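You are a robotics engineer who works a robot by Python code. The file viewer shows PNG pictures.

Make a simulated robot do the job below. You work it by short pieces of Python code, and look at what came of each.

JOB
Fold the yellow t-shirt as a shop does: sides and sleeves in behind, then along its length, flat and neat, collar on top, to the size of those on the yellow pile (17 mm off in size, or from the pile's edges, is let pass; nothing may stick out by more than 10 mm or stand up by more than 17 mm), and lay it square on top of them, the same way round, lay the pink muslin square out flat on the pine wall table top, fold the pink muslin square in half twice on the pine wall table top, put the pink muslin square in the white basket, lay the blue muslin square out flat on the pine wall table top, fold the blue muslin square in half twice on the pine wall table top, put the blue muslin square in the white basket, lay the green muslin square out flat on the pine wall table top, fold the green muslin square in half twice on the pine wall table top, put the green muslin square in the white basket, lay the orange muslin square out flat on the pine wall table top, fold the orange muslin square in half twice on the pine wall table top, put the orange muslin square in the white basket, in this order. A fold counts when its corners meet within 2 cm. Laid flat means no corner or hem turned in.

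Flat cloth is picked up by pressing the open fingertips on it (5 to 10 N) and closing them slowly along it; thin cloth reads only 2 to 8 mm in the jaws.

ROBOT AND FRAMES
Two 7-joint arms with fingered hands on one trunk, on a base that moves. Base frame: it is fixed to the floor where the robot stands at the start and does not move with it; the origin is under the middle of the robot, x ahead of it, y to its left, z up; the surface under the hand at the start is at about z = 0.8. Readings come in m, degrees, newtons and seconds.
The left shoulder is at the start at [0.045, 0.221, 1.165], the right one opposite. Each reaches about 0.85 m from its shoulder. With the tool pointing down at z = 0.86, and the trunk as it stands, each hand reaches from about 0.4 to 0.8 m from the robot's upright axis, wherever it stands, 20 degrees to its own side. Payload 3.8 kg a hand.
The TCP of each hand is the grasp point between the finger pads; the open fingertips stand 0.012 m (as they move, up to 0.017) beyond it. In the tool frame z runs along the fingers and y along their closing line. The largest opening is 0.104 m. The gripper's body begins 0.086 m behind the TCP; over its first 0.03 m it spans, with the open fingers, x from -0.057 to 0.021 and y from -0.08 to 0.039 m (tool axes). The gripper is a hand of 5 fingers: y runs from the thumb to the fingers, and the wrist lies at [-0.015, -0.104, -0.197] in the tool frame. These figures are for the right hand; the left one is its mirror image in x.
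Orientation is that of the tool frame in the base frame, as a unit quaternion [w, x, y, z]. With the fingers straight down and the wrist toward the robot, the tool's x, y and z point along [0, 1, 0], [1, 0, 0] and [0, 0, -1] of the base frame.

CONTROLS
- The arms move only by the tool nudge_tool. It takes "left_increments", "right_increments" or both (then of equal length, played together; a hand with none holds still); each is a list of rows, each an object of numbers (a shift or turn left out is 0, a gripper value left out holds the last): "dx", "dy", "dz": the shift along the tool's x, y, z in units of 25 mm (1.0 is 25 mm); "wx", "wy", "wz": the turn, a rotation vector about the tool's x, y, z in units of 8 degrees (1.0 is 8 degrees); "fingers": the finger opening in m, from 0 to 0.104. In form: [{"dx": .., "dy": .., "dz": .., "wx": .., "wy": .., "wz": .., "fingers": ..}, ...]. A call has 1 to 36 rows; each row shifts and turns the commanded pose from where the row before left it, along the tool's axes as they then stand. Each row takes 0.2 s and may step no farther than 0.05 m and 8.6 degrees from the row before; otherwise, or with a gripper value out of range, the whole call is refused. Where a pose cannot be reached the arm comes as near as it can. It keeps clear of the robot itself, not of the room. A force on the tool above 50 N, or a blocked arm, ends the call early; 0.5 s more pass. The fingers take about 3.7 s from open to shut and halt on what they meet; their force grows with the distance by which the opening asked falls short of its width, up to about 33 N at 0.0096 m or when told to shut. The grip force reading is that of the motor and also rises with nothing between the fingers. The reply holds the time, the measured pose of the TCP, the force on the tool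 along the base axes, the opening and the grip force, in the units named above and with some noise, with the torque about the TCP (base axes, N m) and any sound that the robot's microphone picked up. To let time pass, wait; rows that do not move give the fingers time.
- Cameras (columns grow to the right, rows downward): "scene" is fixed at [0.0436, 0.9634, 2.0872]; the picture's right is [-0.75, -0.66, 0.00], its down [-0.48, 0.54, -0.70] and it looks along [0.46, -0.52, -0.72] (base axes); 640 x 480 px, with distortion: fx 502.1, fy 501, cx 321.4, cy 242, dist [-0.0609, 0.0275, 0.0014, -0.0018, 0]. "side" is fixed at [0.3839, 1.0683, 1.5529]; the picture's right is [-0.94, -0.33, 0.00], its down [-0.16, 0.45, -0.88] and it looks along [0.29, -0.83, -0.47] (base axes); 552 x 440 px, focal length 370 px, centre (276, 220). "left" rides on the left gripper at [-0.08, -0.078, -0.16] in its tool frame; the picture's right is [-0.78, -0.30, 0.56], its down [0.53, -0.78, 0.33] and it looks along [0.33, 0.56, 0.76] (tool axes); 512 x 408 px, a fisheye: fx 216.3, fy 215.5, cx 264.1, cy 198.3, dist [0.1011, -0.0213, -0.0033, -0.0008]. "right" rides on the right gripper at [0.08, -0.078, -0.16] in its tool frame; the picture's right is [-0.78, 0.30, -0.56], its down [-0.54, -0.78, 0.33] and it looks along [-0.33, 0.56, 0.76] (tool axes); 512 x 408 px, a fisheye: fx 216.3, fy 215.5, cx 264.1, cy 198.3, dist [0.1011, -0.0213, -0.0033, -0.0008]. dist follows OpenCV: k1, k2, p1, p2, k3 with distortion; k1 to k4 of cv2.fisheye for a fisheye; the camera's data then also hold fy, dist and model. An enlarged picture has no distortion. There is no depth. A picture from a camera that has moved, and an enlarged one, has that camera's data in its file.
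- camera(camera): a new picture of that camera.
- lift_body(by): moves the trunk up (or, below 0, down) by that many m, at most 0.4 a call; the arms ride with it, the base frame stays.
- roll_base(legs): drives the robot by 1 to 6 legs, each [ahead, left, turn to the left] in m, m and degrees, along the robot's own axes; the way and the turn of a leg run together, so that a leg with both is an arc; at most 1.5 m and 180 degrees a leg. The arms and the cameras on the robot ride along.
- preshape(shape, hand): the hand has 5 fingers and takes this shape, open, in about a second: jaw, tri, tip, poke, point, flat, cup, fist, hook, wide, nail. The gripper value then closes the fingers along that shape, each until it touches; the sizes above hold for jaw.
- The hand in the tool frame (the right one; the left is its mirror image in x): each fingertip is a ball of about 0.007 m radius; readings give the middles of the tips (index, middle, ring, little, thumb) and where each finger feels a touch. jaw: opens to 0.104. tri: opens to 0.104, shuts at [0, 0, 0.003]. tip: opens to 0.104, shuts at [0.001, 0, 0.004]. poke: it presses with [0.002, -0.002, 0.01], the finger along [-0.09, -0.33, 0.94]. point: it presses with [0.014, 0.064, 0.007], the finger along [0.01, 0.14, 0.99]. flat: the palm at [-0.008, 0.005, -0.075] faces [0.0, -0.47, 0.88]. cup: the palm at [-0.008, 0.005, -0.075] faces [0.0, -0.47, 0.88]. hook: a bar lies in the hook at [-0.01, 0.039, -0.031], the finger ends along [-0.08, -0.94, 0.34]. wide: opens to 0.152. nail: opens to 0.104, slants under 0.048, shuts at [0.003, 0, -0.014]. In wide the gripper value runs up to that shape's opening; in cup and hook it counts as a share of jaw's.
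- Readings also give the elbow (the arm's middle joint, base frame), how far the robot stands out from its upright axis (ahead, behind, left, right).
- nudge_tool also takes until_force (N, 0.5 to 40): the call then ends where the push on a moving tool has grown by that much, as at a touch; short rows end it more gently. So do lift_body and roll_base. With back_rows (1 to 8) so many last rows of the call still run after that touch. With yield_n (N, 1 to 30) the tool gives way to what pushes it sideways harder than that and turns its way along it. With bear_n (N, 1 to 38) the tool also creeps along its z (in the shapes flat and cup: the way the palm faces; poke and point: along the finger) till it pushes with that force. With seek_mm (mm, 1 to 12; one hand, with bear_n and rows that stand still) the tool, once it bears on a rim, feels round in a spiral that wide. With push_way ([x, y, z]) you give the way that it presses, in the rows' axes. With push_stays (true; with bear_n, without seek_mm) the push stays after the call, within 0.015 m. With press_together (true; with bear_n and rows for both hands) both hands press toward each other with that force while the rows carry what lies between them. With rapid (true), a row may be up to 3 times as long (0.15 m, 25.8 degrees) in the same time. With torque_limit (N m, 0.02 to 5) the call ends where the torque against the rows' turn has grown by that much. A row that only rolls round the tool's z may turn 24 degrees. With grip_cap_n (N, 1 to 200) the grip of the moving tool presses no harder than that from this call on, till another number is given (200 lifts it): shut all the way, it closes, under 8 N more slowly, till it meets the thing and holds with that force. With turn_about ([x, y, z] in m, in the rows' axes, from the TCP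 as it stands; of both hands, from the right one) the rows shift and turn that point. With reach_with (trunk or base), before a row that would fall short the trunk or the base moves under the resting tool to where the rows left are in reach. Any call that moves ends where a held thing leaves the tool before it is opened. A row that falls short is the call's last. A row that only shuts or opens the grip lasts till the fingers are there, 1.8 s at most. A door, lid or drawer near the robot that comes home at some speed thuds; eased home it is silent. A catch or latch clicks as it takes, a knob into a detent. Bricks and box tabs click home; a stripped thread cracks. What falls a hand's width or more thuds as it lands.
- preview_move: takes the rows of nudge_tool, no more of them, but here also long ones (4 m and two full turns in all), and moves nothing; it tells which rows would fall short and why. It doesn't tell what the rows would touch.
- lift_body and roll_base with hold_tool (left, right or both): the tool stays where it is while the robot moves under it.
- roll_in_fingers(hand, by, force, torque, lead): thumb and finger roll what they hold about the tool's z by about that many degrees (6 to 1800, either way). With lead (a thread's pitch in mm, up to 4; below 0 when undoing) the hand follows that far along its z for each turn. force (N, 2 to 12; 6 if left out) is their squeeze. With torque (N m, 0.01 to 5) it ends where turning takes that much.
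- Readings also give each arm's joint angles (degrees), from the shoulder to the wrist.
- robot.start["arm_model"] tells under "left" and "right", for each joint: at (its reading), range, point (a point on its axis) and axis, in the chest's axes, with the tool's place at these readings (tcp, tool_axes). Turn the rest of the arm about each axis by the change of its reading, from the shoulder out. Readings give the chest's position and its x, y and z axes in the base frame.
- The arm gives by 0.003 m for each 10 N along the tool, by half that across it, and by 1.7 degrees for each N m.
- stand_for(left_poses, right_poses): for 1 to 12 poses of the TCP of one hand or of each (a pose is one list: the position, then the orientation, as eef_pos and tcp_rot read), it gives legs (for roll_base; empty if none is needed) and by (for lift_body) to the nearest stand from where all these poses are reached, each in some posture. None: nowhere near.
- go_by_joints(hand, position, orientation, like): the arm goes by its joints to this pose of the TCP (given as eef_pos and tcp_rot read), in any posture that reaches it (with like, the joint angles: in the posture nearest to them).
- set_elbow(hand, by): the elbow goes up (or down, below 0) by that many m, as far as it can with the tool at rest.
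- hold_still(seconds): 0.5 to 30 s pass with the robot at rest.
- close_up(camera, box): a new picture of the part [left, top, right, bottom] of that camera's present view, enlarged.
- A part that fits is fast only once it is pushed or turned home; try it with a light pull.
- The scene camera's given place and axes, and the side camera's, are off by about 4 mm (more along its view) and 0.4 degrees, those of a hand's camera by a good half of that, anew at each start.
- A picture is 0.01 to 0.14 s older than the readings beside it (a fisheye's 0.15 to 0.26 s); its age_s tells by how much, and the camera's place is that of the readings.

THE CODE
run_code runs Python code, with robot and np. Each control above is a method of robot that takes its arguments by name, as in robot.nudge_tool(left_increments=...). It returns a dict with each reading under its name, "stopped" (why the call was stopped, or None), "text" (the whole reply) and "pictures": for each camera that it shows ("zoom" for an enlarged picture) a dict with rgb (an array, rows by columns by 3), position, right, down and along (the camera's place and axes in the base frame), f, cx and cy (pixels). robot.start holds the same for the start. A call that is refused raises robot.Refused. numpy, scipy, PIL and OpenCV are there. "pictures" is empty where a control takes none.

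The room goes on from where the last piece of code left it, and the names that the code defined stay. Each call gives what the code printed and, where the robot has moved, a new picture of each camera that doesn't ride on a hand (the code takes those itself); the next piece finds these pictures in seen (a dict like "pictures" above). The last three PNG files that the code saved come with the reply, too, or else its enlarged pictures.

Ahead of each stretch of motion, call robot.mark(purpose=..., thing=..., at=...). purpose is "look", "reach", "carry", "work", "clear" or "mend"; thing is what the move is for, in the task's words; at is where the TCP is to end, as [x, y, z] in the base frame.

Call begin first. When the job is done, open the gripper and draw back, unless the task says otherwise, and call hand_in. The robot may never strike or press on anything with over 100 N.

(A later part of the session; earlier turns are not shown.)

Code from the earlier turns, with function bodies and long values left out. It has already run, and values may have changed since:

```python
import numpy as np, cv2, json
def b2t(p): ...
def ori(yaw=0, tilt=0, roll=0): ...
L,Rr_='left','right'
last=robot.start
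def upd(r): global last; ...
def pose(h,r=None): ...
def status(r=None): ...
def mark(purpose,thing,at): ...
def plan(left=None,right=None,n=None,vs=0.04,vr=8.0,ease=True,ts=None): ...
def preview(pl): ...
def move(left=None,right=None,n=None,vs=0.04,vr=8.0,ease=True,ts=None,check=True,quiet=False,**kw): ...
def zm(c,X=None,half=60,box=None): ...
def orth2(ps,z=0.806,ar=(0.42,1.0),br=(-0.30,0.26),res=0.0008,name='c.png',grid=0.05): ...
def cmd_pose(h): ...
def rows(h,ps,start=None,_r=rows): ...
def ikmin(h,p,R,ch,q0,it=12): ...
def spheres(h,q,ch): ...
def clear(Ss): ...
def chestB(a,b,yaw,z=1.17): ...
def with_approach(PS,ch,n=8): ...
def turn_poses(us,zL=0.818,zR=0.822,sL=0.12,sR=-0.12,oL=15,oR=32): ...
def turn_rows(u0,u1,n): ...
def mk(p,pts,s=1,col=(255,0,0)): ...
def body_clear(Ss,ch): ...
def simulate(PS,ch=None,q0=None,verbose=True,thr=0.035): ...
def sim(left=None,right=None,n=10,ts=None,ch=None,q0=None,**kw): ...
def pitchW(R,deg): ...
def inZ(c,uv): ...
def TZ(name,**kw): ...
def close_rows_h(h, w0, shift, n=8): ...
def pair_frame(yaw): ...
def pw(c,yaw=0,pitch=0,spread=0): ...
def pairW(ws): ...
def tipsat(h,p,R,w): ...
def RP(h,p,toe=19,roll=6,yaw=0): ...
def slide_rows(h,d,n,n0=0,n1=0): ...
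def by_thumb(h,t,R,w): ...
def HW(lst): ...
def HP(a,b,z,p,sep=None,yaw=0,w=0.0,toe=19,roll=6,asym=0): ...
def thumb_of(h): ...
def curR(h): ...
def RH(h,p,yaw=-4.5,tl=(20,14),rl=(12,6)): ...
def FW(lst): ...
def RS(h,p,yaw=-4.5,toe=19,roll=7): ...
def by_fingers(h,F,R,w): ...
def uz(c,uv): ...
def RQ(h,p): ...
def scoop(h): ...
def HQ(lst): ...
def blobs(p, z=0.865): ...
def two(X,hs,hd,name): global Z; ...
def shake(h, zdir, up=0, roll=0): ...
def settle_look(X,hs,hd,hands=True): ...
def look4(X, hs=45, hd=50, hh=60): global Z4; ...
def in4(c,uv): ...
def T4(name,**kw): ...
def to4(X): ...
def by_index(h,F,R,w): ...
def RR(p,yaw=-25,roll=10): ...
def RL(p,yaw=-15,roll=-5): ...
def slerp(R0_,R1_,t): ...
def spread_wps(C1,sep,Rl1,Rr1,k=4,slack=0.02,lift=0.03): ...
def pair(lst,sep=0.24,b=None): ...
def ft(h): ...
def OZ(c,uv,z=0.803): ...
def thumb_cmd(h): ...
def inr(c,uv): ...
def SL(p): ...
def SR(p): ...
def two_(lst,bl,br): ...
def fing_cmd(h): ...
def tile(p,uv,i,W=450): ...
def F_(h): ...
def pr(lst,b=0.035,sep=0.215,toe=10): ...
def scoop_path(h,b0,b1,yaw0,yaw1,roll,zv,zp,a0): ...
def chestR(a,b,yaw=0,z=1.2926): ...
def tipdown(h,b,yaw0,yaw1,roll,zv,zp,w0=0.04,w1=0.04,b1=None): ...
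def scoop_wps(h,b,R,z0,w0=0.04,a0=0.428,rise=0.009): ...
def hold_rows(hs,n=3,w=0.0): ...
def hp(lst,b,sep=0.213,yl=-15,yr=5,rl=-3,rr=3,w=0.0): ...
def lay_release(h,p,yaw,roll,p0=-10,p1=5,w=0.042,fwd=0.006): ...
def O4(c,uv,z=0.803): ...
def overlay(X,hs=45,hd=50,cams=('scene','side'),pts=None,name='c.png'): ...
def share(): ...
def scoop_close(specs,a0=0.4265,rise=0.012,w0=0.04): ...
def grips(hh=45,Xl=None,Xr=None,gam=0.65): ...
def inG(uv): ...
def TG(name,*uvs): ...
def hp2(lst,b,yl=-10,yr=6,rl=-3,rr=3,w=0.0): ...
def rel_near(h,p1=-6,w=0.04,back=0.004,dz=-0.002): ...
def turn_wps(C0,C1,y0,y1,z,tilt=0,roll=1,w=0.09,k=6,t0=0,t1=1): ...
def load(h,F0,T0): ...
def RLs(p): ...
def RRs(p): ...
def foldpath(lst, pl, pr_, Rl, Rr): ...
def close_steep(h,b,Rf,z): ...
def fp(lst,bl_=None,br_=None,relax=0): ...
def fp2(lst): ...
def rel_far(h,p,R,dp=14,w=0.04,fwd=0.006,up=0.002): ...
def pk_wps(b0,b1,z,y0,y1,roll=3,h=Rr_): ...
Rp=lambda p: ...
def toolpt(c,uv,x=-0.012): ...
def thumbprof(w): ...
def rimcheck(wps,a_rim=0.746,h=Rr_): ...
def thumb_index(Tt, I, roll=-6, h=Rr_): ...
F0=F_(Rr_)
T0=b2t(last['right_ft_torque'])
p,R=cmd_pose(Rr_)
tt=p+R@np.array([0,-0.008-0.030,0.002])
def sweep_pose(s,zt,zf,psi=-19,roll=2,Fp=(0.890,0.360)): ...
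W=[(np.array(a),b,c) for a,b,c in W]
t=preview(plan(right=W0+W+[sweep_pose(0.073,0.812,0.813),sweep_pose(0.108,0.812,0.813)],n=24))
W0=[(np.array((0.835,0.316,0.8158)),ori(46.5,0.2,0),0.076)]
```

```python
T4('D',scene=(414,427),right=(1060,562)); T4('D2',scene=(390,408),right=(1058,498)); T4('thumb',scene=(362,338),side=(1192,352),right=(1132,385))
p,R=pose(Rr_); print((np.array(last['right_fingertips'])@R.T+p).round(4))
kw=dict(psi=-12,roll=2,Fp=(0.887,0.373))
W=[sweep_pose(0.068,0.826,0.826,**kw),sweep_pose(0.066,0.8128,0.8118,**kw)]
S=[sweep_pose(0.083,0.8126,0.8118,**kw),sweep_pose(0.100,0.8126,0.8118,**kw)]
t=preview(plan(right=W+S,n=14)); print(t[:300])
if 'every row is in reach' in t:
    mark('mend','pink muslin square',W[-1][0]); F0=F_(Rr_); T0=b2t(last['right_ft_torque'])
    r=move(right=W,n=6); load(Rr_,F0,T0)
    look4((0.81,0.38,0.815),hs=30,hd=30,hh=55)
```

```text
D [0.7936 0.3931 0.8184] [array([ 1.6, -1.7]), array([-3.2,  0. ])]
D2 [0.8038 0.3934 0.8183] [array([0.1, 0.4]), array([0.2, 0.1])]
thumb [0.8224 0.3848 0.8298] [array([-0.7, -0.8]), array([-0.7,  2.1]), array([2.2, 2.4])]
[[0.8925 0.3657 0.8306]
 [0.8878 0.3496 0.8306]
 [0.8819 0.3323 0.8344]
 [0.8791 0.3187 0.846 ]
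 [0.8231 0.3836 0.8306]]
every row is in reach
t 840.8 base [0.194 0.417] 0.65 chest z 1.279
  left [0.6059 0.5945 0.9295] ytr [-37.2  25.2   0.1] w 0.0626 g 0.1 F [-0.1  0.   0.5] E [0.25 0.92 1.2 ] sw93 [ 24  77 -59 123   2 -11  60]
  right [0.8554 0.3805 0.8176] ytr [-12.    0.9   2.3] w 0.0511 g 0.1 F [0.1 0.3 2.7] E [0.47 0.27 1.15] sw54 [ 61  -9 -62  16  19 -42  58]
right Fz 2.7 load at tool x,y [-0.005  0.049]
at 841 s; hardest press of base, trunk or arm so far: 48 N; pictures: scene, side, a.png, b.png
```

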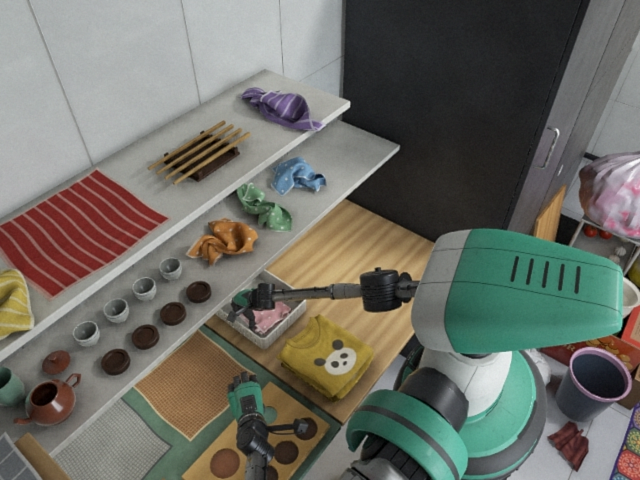

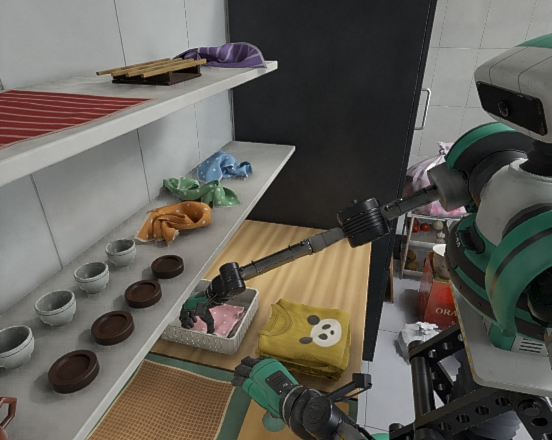

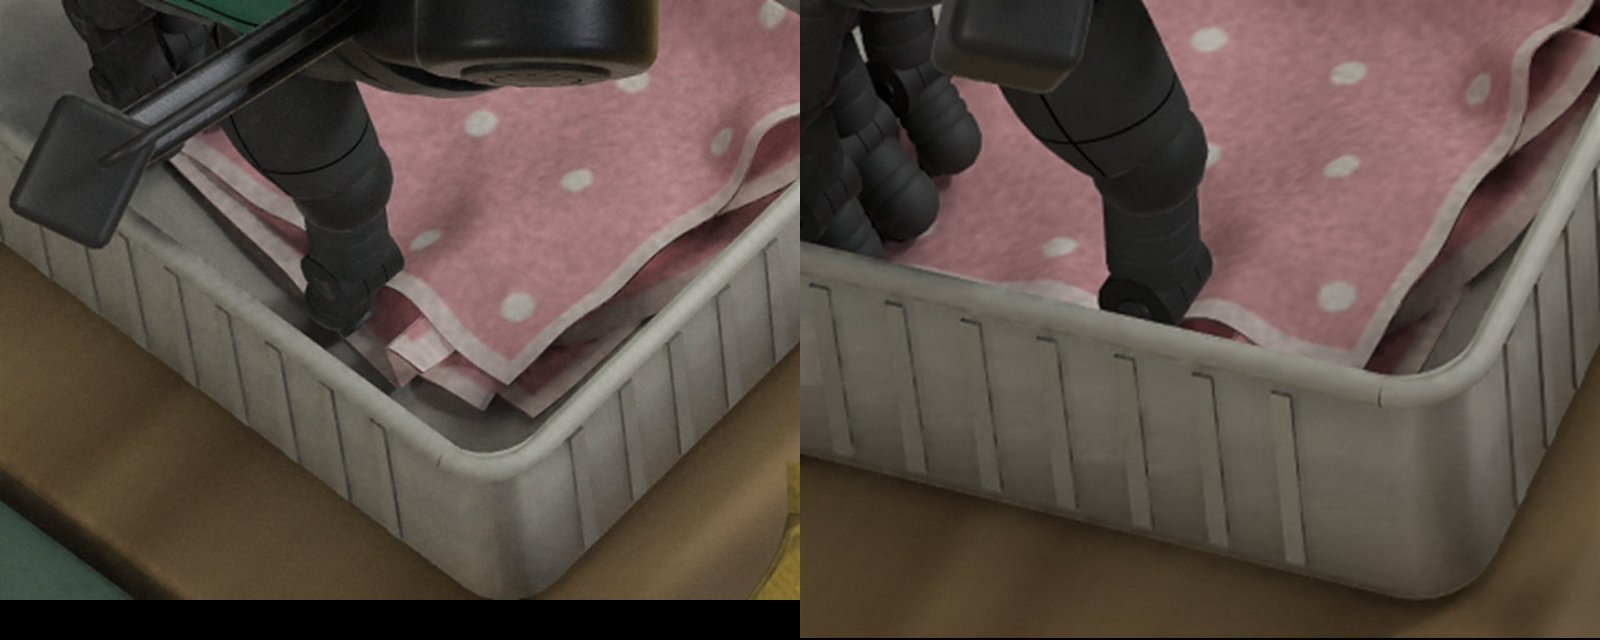

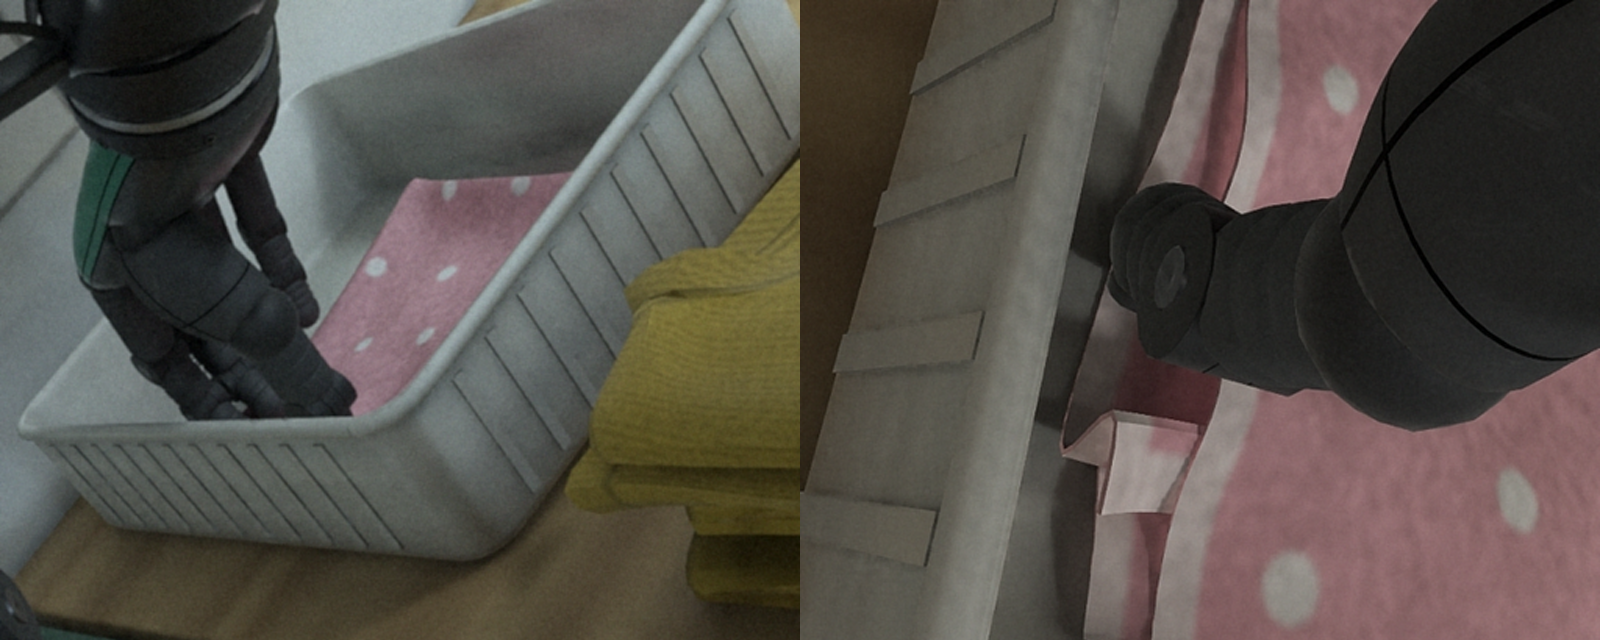

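```python
S=[sweep_pose(0.083,0.8124,0.8117,psi=-10.5,roll=2,Fp=(0.887,0.373)),sweep_pose(0.101,0.8122,0.8117,psi=-9.5,roll=2,Fp=(0.887,0.373))]
mark('mend','pink muslin square',S[-1][0])
r=move(right=S,n=9,ease=False); load(Rr_,F0,T0)
look4((0.80,0.38,0.815),hs=30,hd=30,hh=55)
```

```text
t 843.0 base [0.194 0.417] 0.65 chest z 1.279
  left [0.6057 0.5943 0.9296] ytr [-37.1  25.2   0.2] w 0.0626 g 0.0 F [-0.5 -0.1  0.5] E [0.25 0.92 1.2 ] sw93 [ 24  77 -59 123   2 -11  60]
  right [0.8382 0.382  0.816 ] ytr [-9.8  1.3  1.9] w 0.0875 g 7.7 F [-0.8  0.1  5.5] E [0.47 0.22 1.13] sw67 [ 60   2 -77  36  26 -47  66]
right Fz 5.5 load at tool x,y [-0.011  0.056]
at 843 s; hardest press of base, trunk or arm so far: 48 N; pictures: scene, side, a.png, b.png
```

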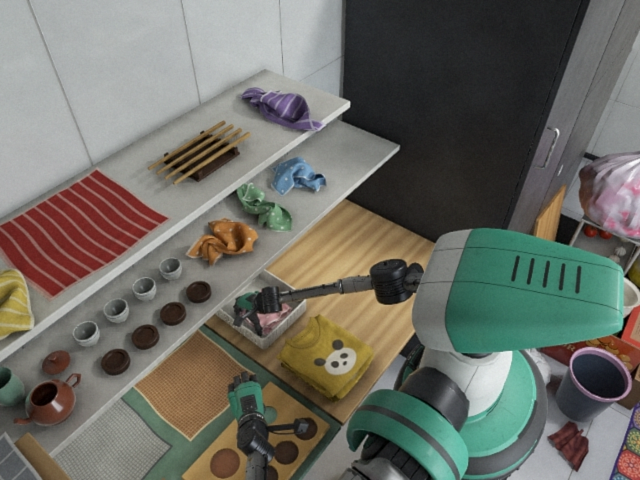

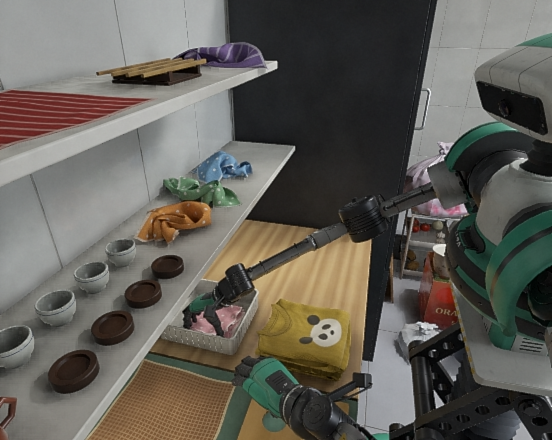

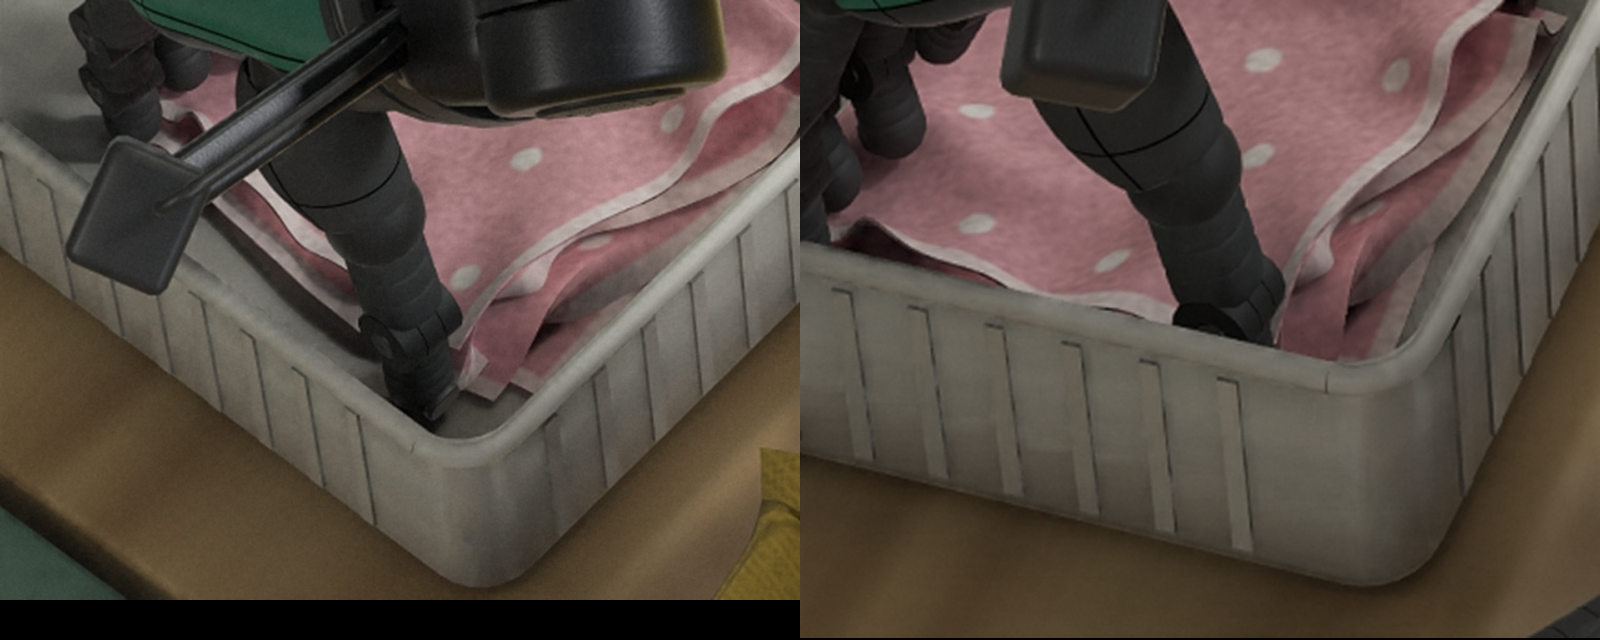

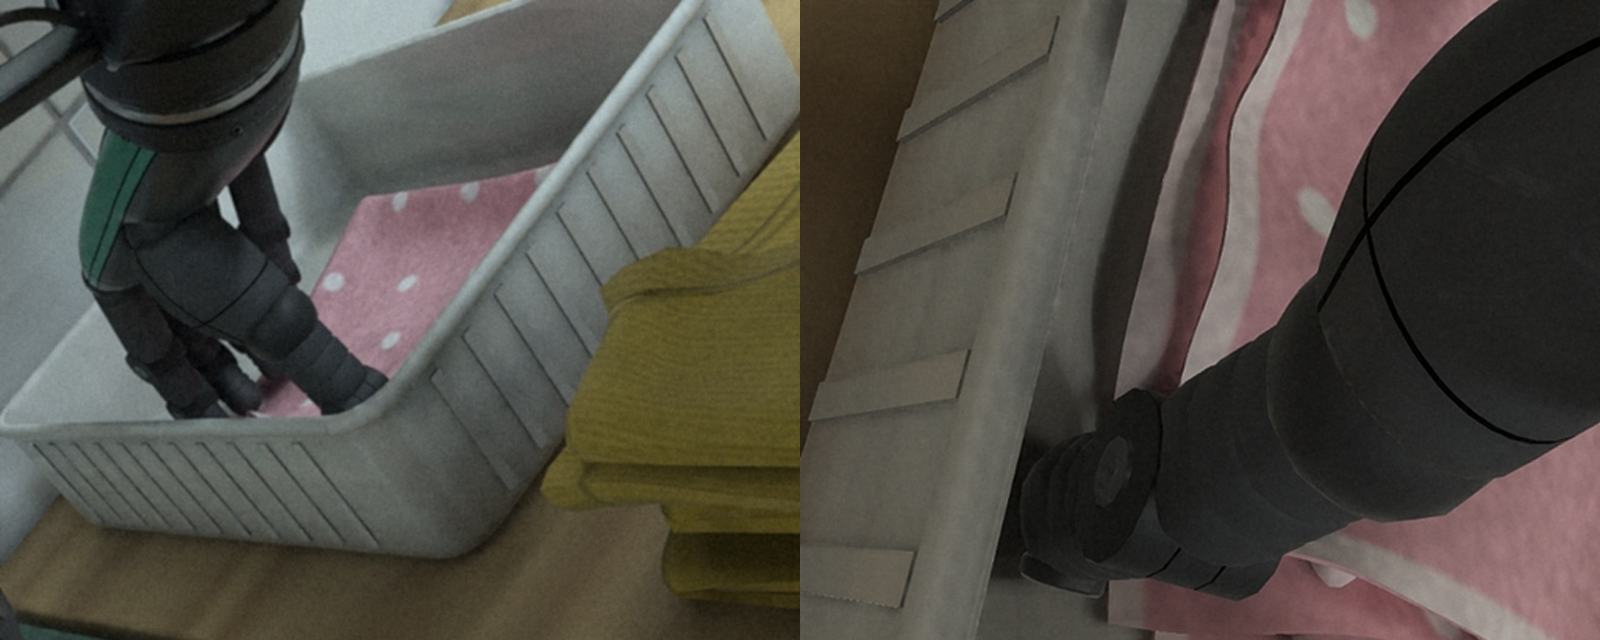

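```python
p,R=cmd_pose(Rr_)
W=[(p+[0,0.002,0.016],R,0.086),(np.array((0.836,0.372,0.862)),ori(-6,8,1),0.075),(np.array((0.815,0.345,0.895)),ori(0,18,0),0.06)]
rimcheck(W)
mark('clear','pink muslin square',W[-1][0])
r=move(right=W,n=8)
look4((0.80,0.37,0.815),hs=25,hd=30,hh=55)
orth2([zm('right',(0.83,0.33,0.81),110)],0.812,(0.73,0.95),(0.21,0.43),0.0003,grid=0.02)
```

```text
[0.838 0.384 0.829] p1 rim 0.027 shelf 0.041 pile 0.072
[0.836 0.372 0.862] p8 rim 0.030 shelf 0.032 pile 0.077
[0.815 0.345 0.895] p18 rim 0.031 shelf 0.062 pile 0.064
t 845.4 base [0.194 0.417] 0.65 chest z 1.279
  left [0.6063 0.5941 0.9294] ytr [-37.2  25.2   0.1] w 0.0626 g 0.1 F [-0.1  0.1  0.6] E [0.25 0.92 1.2 ] sw93 [ 24  77 -59 123   2 -11  60]
  right [0.8142 0.3433 0.8945] ytr [ 0.1 17.8  0. ] w 0.0598 g 0.0 F [0.  0.2 0.1] E [0.45 0.09 1.13] sw76 [ 59  28 -82  80   8 -54  79]
at 845 s; hardest press of base, trunk or arm so far: 48 N; pictures: scene, side, a.png, b.png, c.png
```

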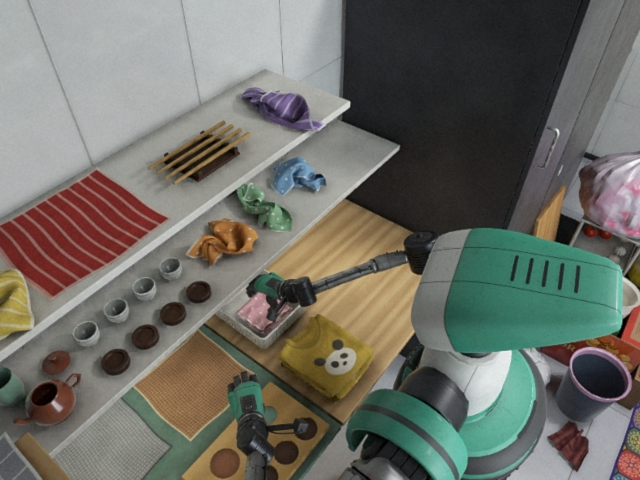

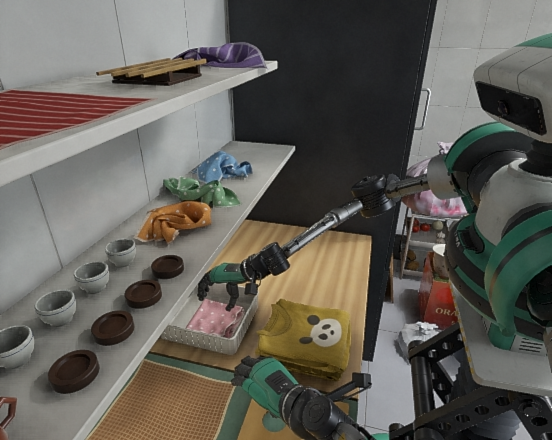

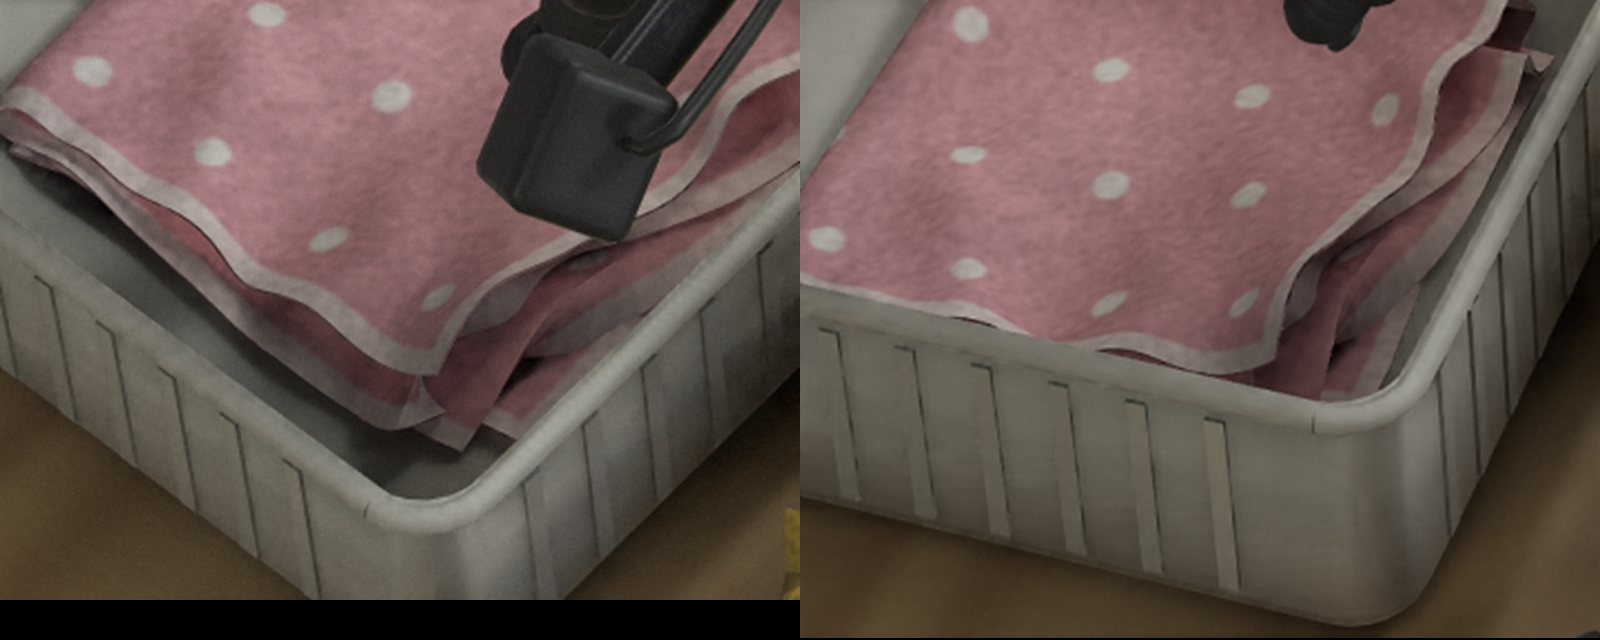

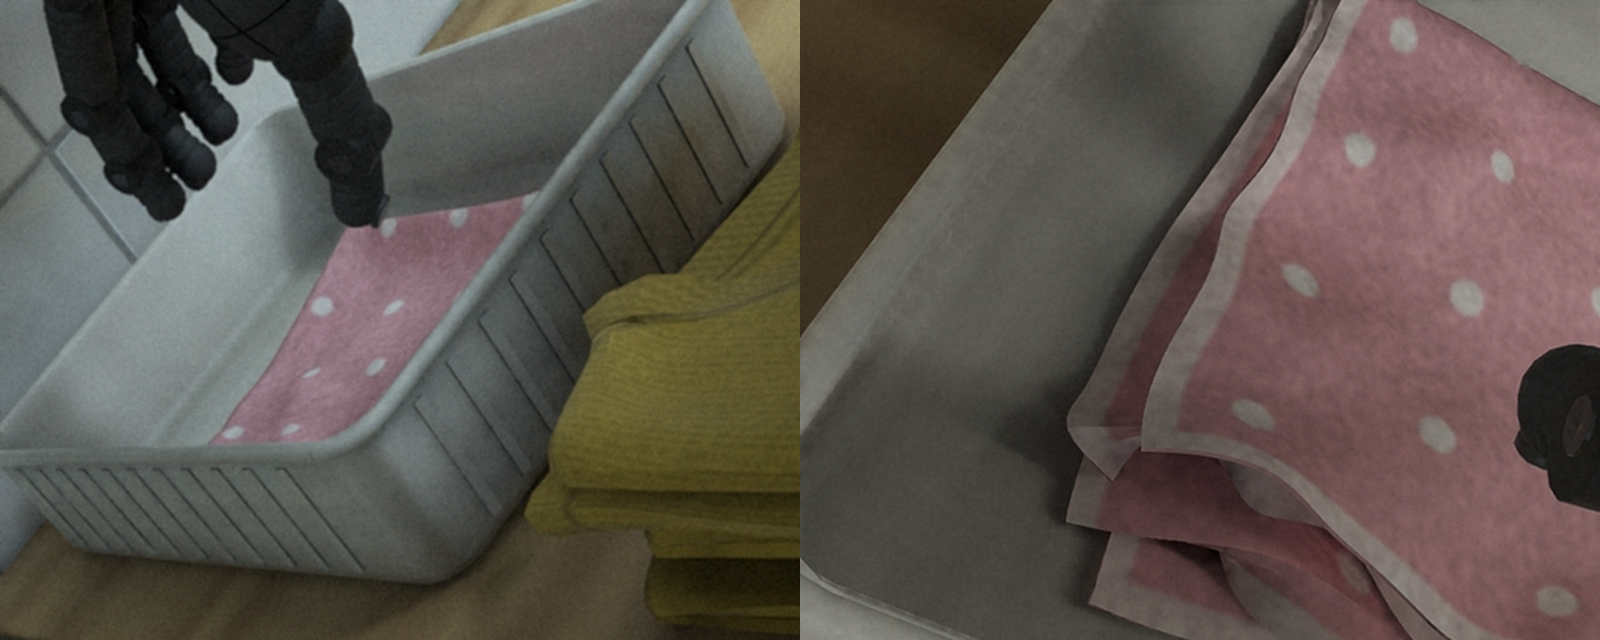

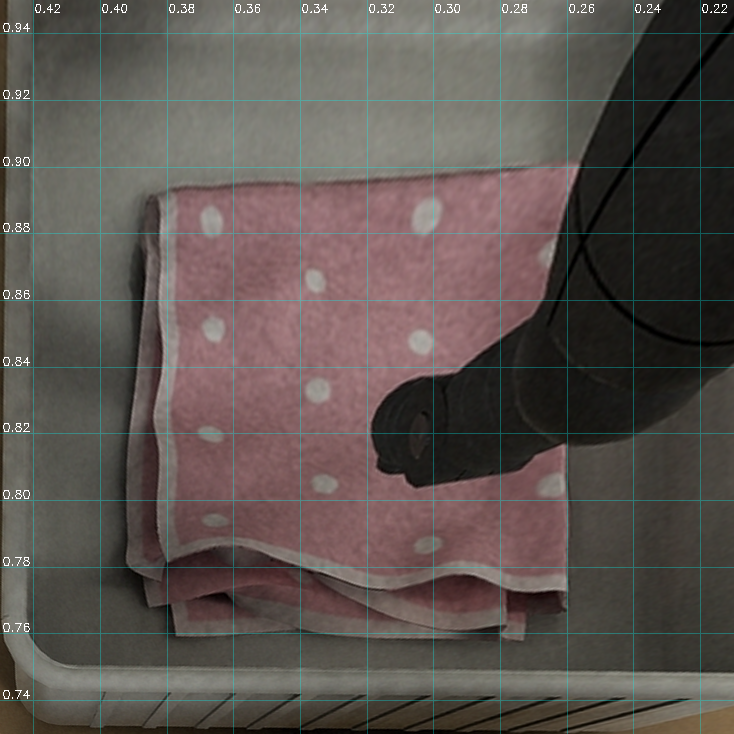

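```python
C=T4('C',scene=(437,376),side=(1275,362),right=(1142,448)); D=T4('D',scene=(447,412),right=(1111,480)); Bf=T4('Bf',scene=(462,451),right=(1066,521)); A=O4('right',(1089,603),0.806); T4('Dtip',scene=(397,430),right=(1067,425))
print(C-A,np.linalg.norm(C-A),np.linalg.norm(D-A))
T4('wave',scene=(478,283),side=(1305,255),right=(1270,465))
```

```text
C [0.7791 0.3817 0.8231] [array([2.7, 5. ]), array([3.6, 0.5]), array([ 5.5, -8.5])]
D [0.7743 0.3836 0.8186] [array([5.8, 2.8]), array([ 1.3, -6.6])]
Bf [0.7686 0.3861 0.814 ] [array([6.2, 2.3]), array([ 0.9, -7. ])]
right (1089, 603) [0.7612 0.3758 0.806 ]
Dtip [0.7785 0.3928 0.8195] [array([5.5, 3.4]), array([ 2.1, -6.4])]
[0.0178 0.0059 0.0171] 0.02538443477937268 0.01977248543416561
wave [0.7777 0.3679 0.8388] [array([8.3, 5. ]), array([1.8, 0.7]), array([  3.7, -12.2])]
at 845 s; hardest press of base, trunk or arm so far: 48 N; pictures: none, as the robot has not moved
```

```python
Rj=ori(0,0.2,0)
W=[(np.array((0.832,0.338,0.855)),ori(0,7,0),0.055),(np.array((0.838,0.335,0.832)),ori(0,1,0),0.052),(np.array((0.838,0.335,0.8158)),Rj,0.052)]
S=[(np.array((0.815,0.335,0.8158)),Rj,0.052)]
rimcheck(W+S)
mark('mend','pink muslin square',S[-1][0]); F0=F_(Rr_); T0=b2t(last['right_ft_torque'])
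r=move(right=W,n=8,quiet=True); Fz,yy=load(Rr_,F0,T0)
if Fz>1: r=move(right=S,n=6); load(Rr_,F0,T0)
look4((0.79,0.36,0.815),hs=30,hd=30,hh=70)
```

```text
[0.832 0.338 0.855] p7 rim 0.031 shelf 0.036 pile 0.078
[0.838 0.335 0.832] p1 rim 0.038 shelf 0.036 pile 0.081
[0.838 0.335 0.816] p0 rim 0.037 shelf 0.051 pile 0.072
[0.815 0.335 0.816] p0 rim 0.015 shelf 0.056 pile 0.056
right Fz 2.9 load at tool x,y [-0.01  -0.001]
t 848.9 base [0.194 0.417] 0.65 chest z 1.278
  left [0.606  0.5941 0.9295] ytr [-37.2  25.2   0.1] w 0.0626 g 0.0 F [-0.1  0.   0.5] E [0.25 0.92 1.2 ] sw93 [ 24  77 -59 123   2 -11  60]
  right [0.8153 0.335  0.817 ] ytr [0.1 0.1 0.1] w 0.0514 g 0.1 F [0.7 0.8 3.6] E [0.46 0.14 1.13] sw79 [ 61  18 -84  56  34 -46  59]
right Fz 3.5 load at tool x,y [-0.011  0.034]
at 849 s; hardest press of base, trunk or arm so far: 48 N; pictures: scene, side, a.png, b.png
```

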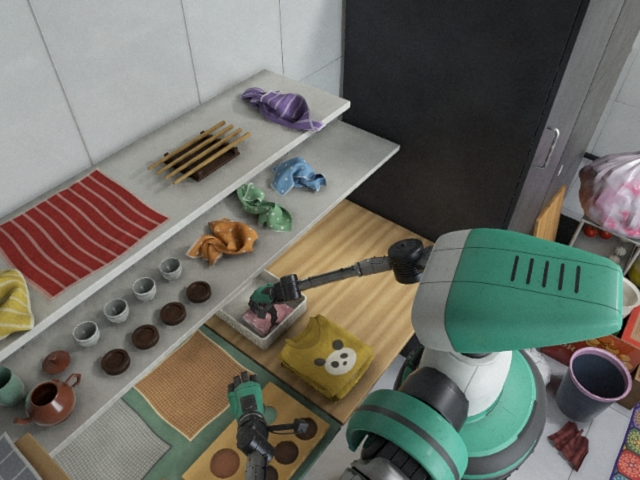

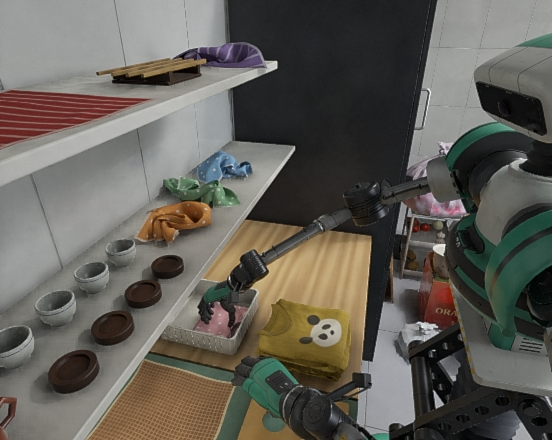

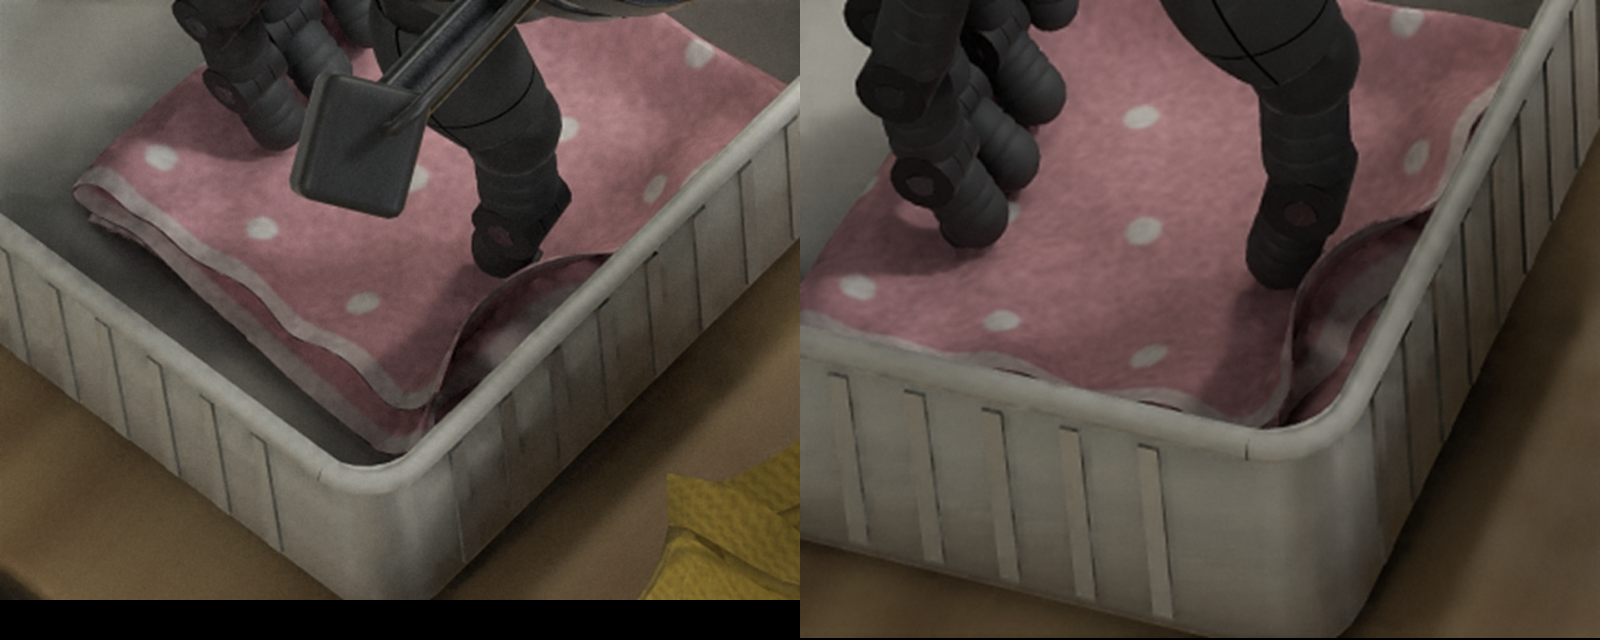

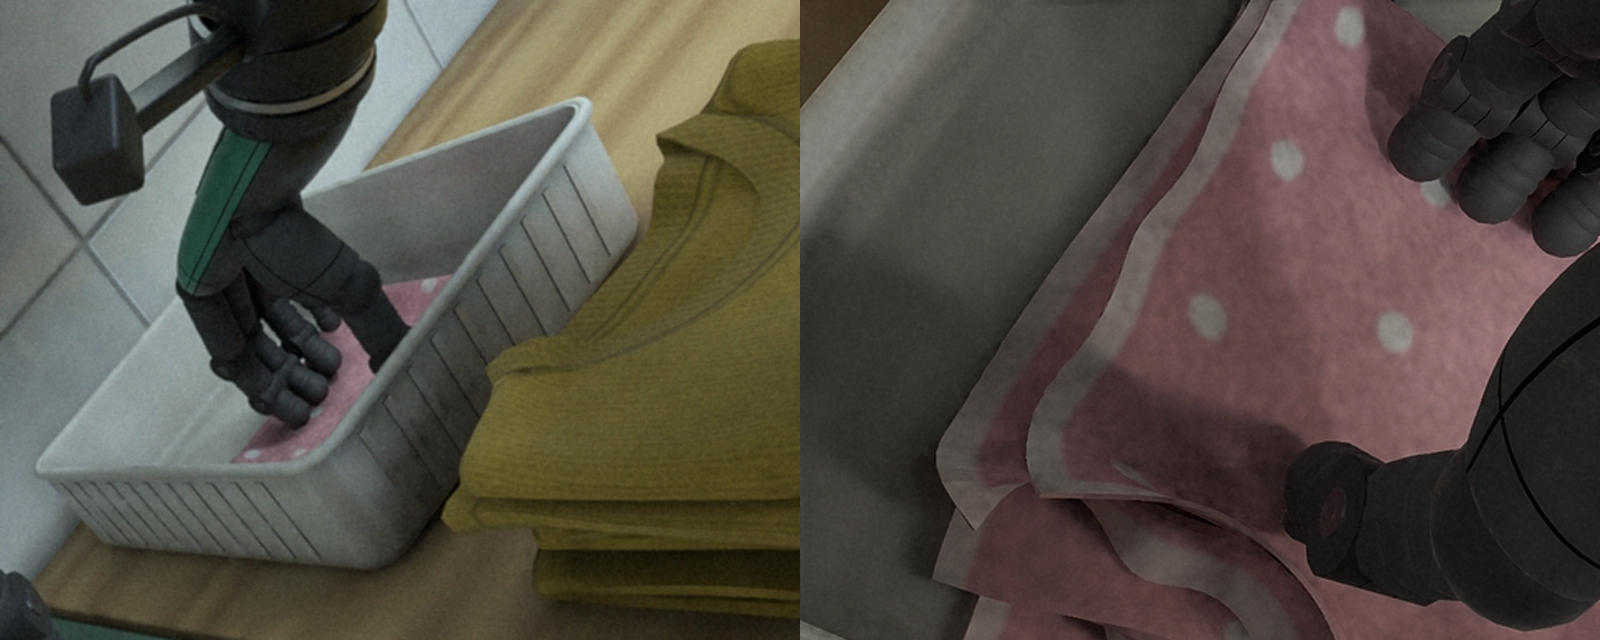

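```python
W=[(np.array((0.818,0.335,0.84)),ori(0,2,0),0.054),(np.array((0.818,0.333,0.87)),ori(0,10,0),0.058),(np.array((0.803,0.328,0.905)),ori(2,19,0),0.062)]
rimcheck(W)
mark('clear','pink muslin square',W[-1][0])
r=move(right=W,n=7)
look4((0.775,0.37,0.815),hs=25,hd=30,hh=50)
orth2([zm('right',(0.81,0.33,0.81),110)],0.812,(0.72,0.94),(0.21,0.43),0.0003,grid=0.02)
```

```text
[0.818 0.335 0.84 ] p2 rim 0.018 shelf 0.039 pile 0.067
[0.818 0.333 0.87 ] p10 rim 0.021 shelf 0.044 pile 0.064
[0.803 0.328 0.905] p19 rim 0.036 shelf 0.069 pile 0.057
t 851.0 base [0.194 0.417] 0.65 chest z 1.279
  left [0.6063 0.5941 0.9293] ytr [-37.2  25.2   0.1] w 0.0626 g 0.1 F [0.  0.  0.5] E [0.25 0.92 1.2 ] sw93 [ 24  77 -59 123   2 -11  60]
  right [0.8021 0.3279 0.9058] ytr [ 2.  18.8  0.1] w 0.0605 g 0.1 F [0.  0.3 0. ] E [0.44 0.06 1.14] sw78 [ 60  34 -84  87   8 -53  79]
at 851 s; hardest press of base, trunk or arm so far: 48 N; pictures: scene, side, a.png, b.png, c.png
```

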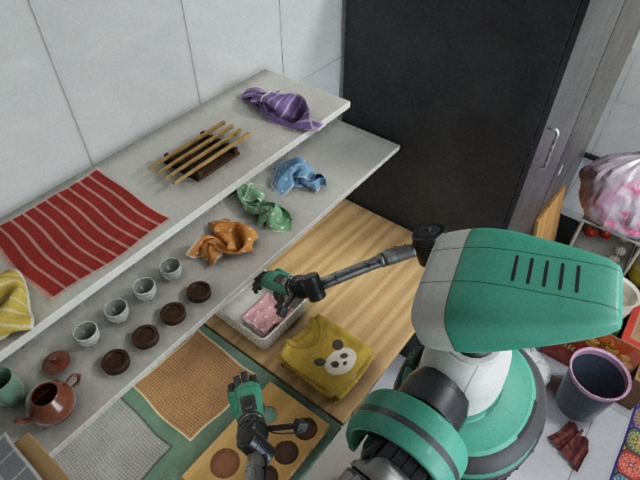

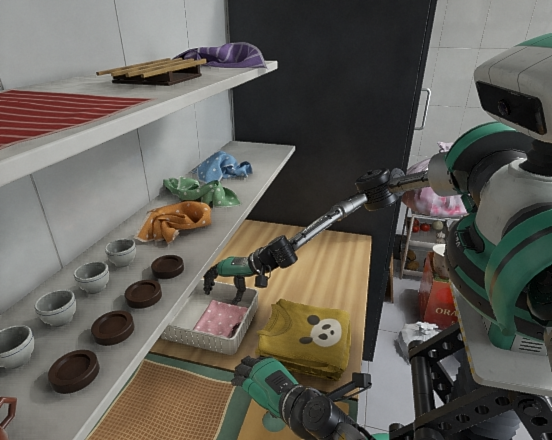

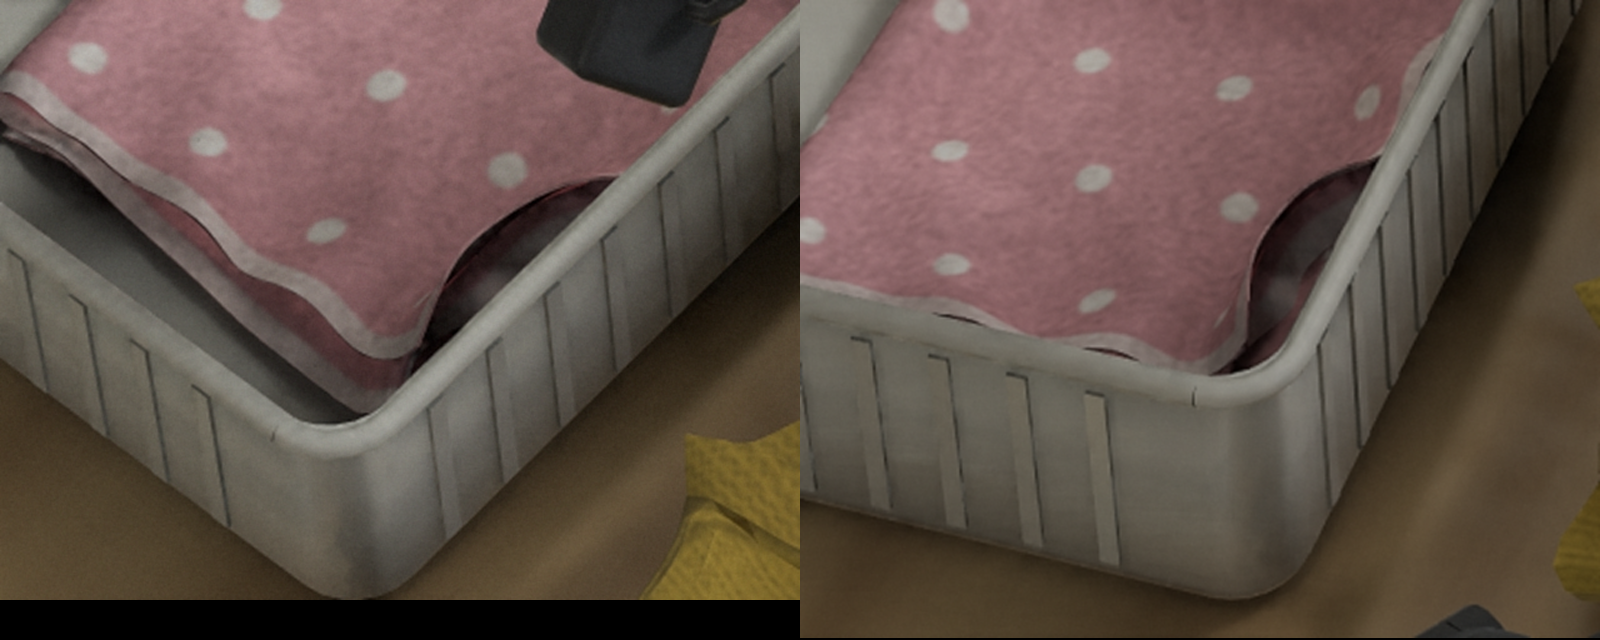

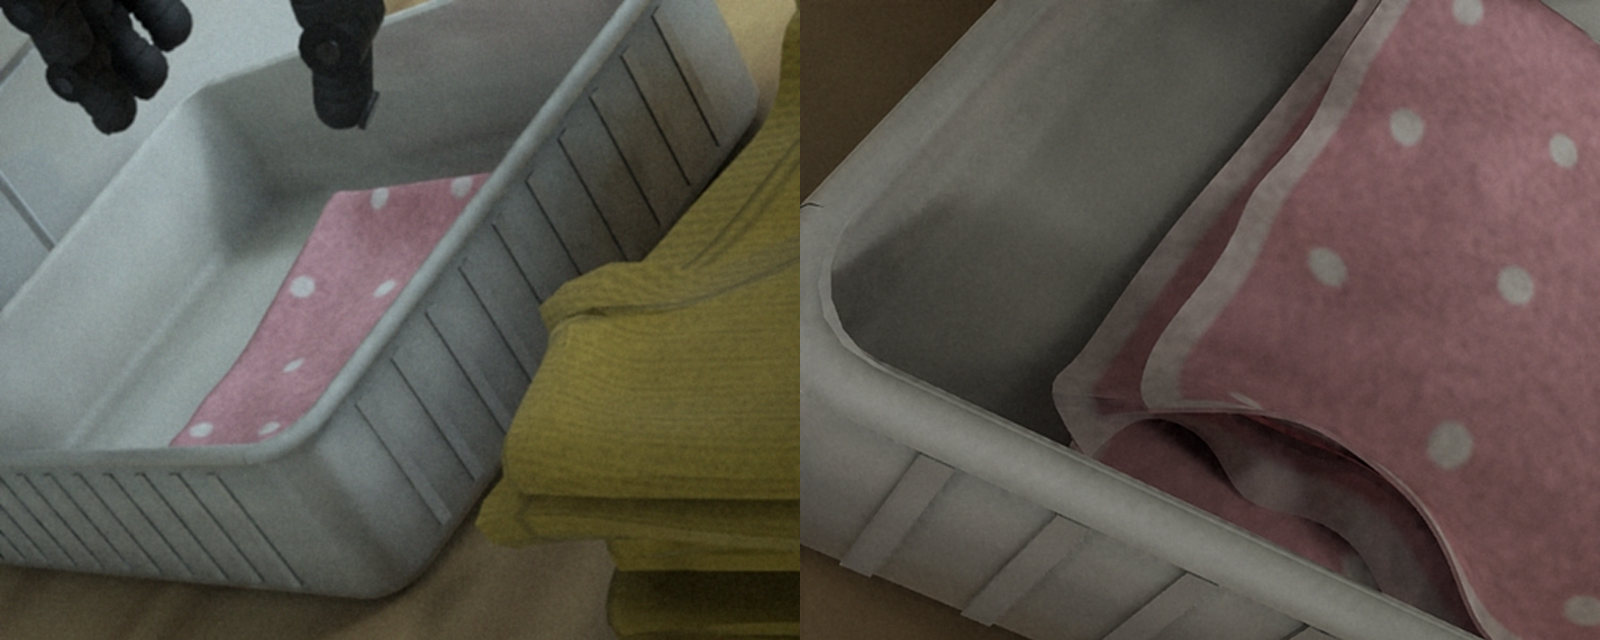

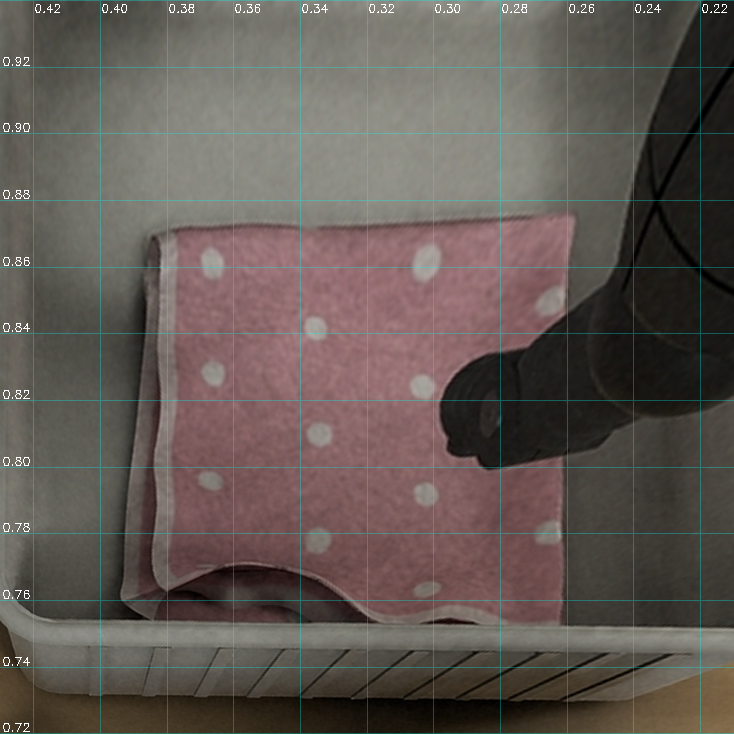

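```python
Rt=ori(0,4,0)
W=[by_thumb(Rr_,(0.782,0.35,0.875),ori(0,9,0),0.085),by_thumb(Rr_,(0.775,0.362,0.848),ori(0,5,0),0.10),by_thumb(Rr_,(0.770,0.364,0.830),Rt,0.104),by_thumb(Rr_,(0.764,0.364,0.8138),Rt,0.104)]
rimcheck(W)
mark('mend','pink muslin square',W[-1][0]); F0=F_(Rr_); T0=b2t(last['right_ft_torque'])
r=move(right=W,n=11,quiet=True); load(Rr_,F0,T0)
upd(robot.hold_still(seconds=1.5)); status()
look4((0.765,0.37,0.815),hs=25,hd=30,hh=50)
```

```text
[0.832 0.35  0.885] p9 rim 0.031 shelf 0.020 pile 0.072
[0.833 0.362 0.855] p5 rim 0.016 shelf 0.029 pile 0.065
[0.83  0.364 0.836] p4 rim 0.010 shelf 0.044 pile 0.061
[0.824 0.364 0.82 ] p4 rim 0.004 shelf 0.061 pile 0.055
right Fz 0.7 load at tool x,y [-0.022 -0.087]
t 855.1 base [0.194 0.417] 0.65 chest z 1.28
  left [0.6062 0.5941 0.9294] ytr [-37.2  25.2   0.1] w 0.0626 g 0.0 F [ 0.1 -0.   0.5] E [0.25 0.92 1.2 ] sw93 [ 24  77 -59 123   2 -11  60]
  right [0.8238 0.3639 0.8198] ytr [ 0.   4.  -0.1] w 0.0959 g 0.0 F [-0.2  0.2  0.8] E [0.47 0.16 1.13] sw77 [ 61  13 -85  53  27 -45  65]
at 861 s; hardest press of base, trunk or arm so far: 48 N; pictures: scene, side, a.png, b.png
```

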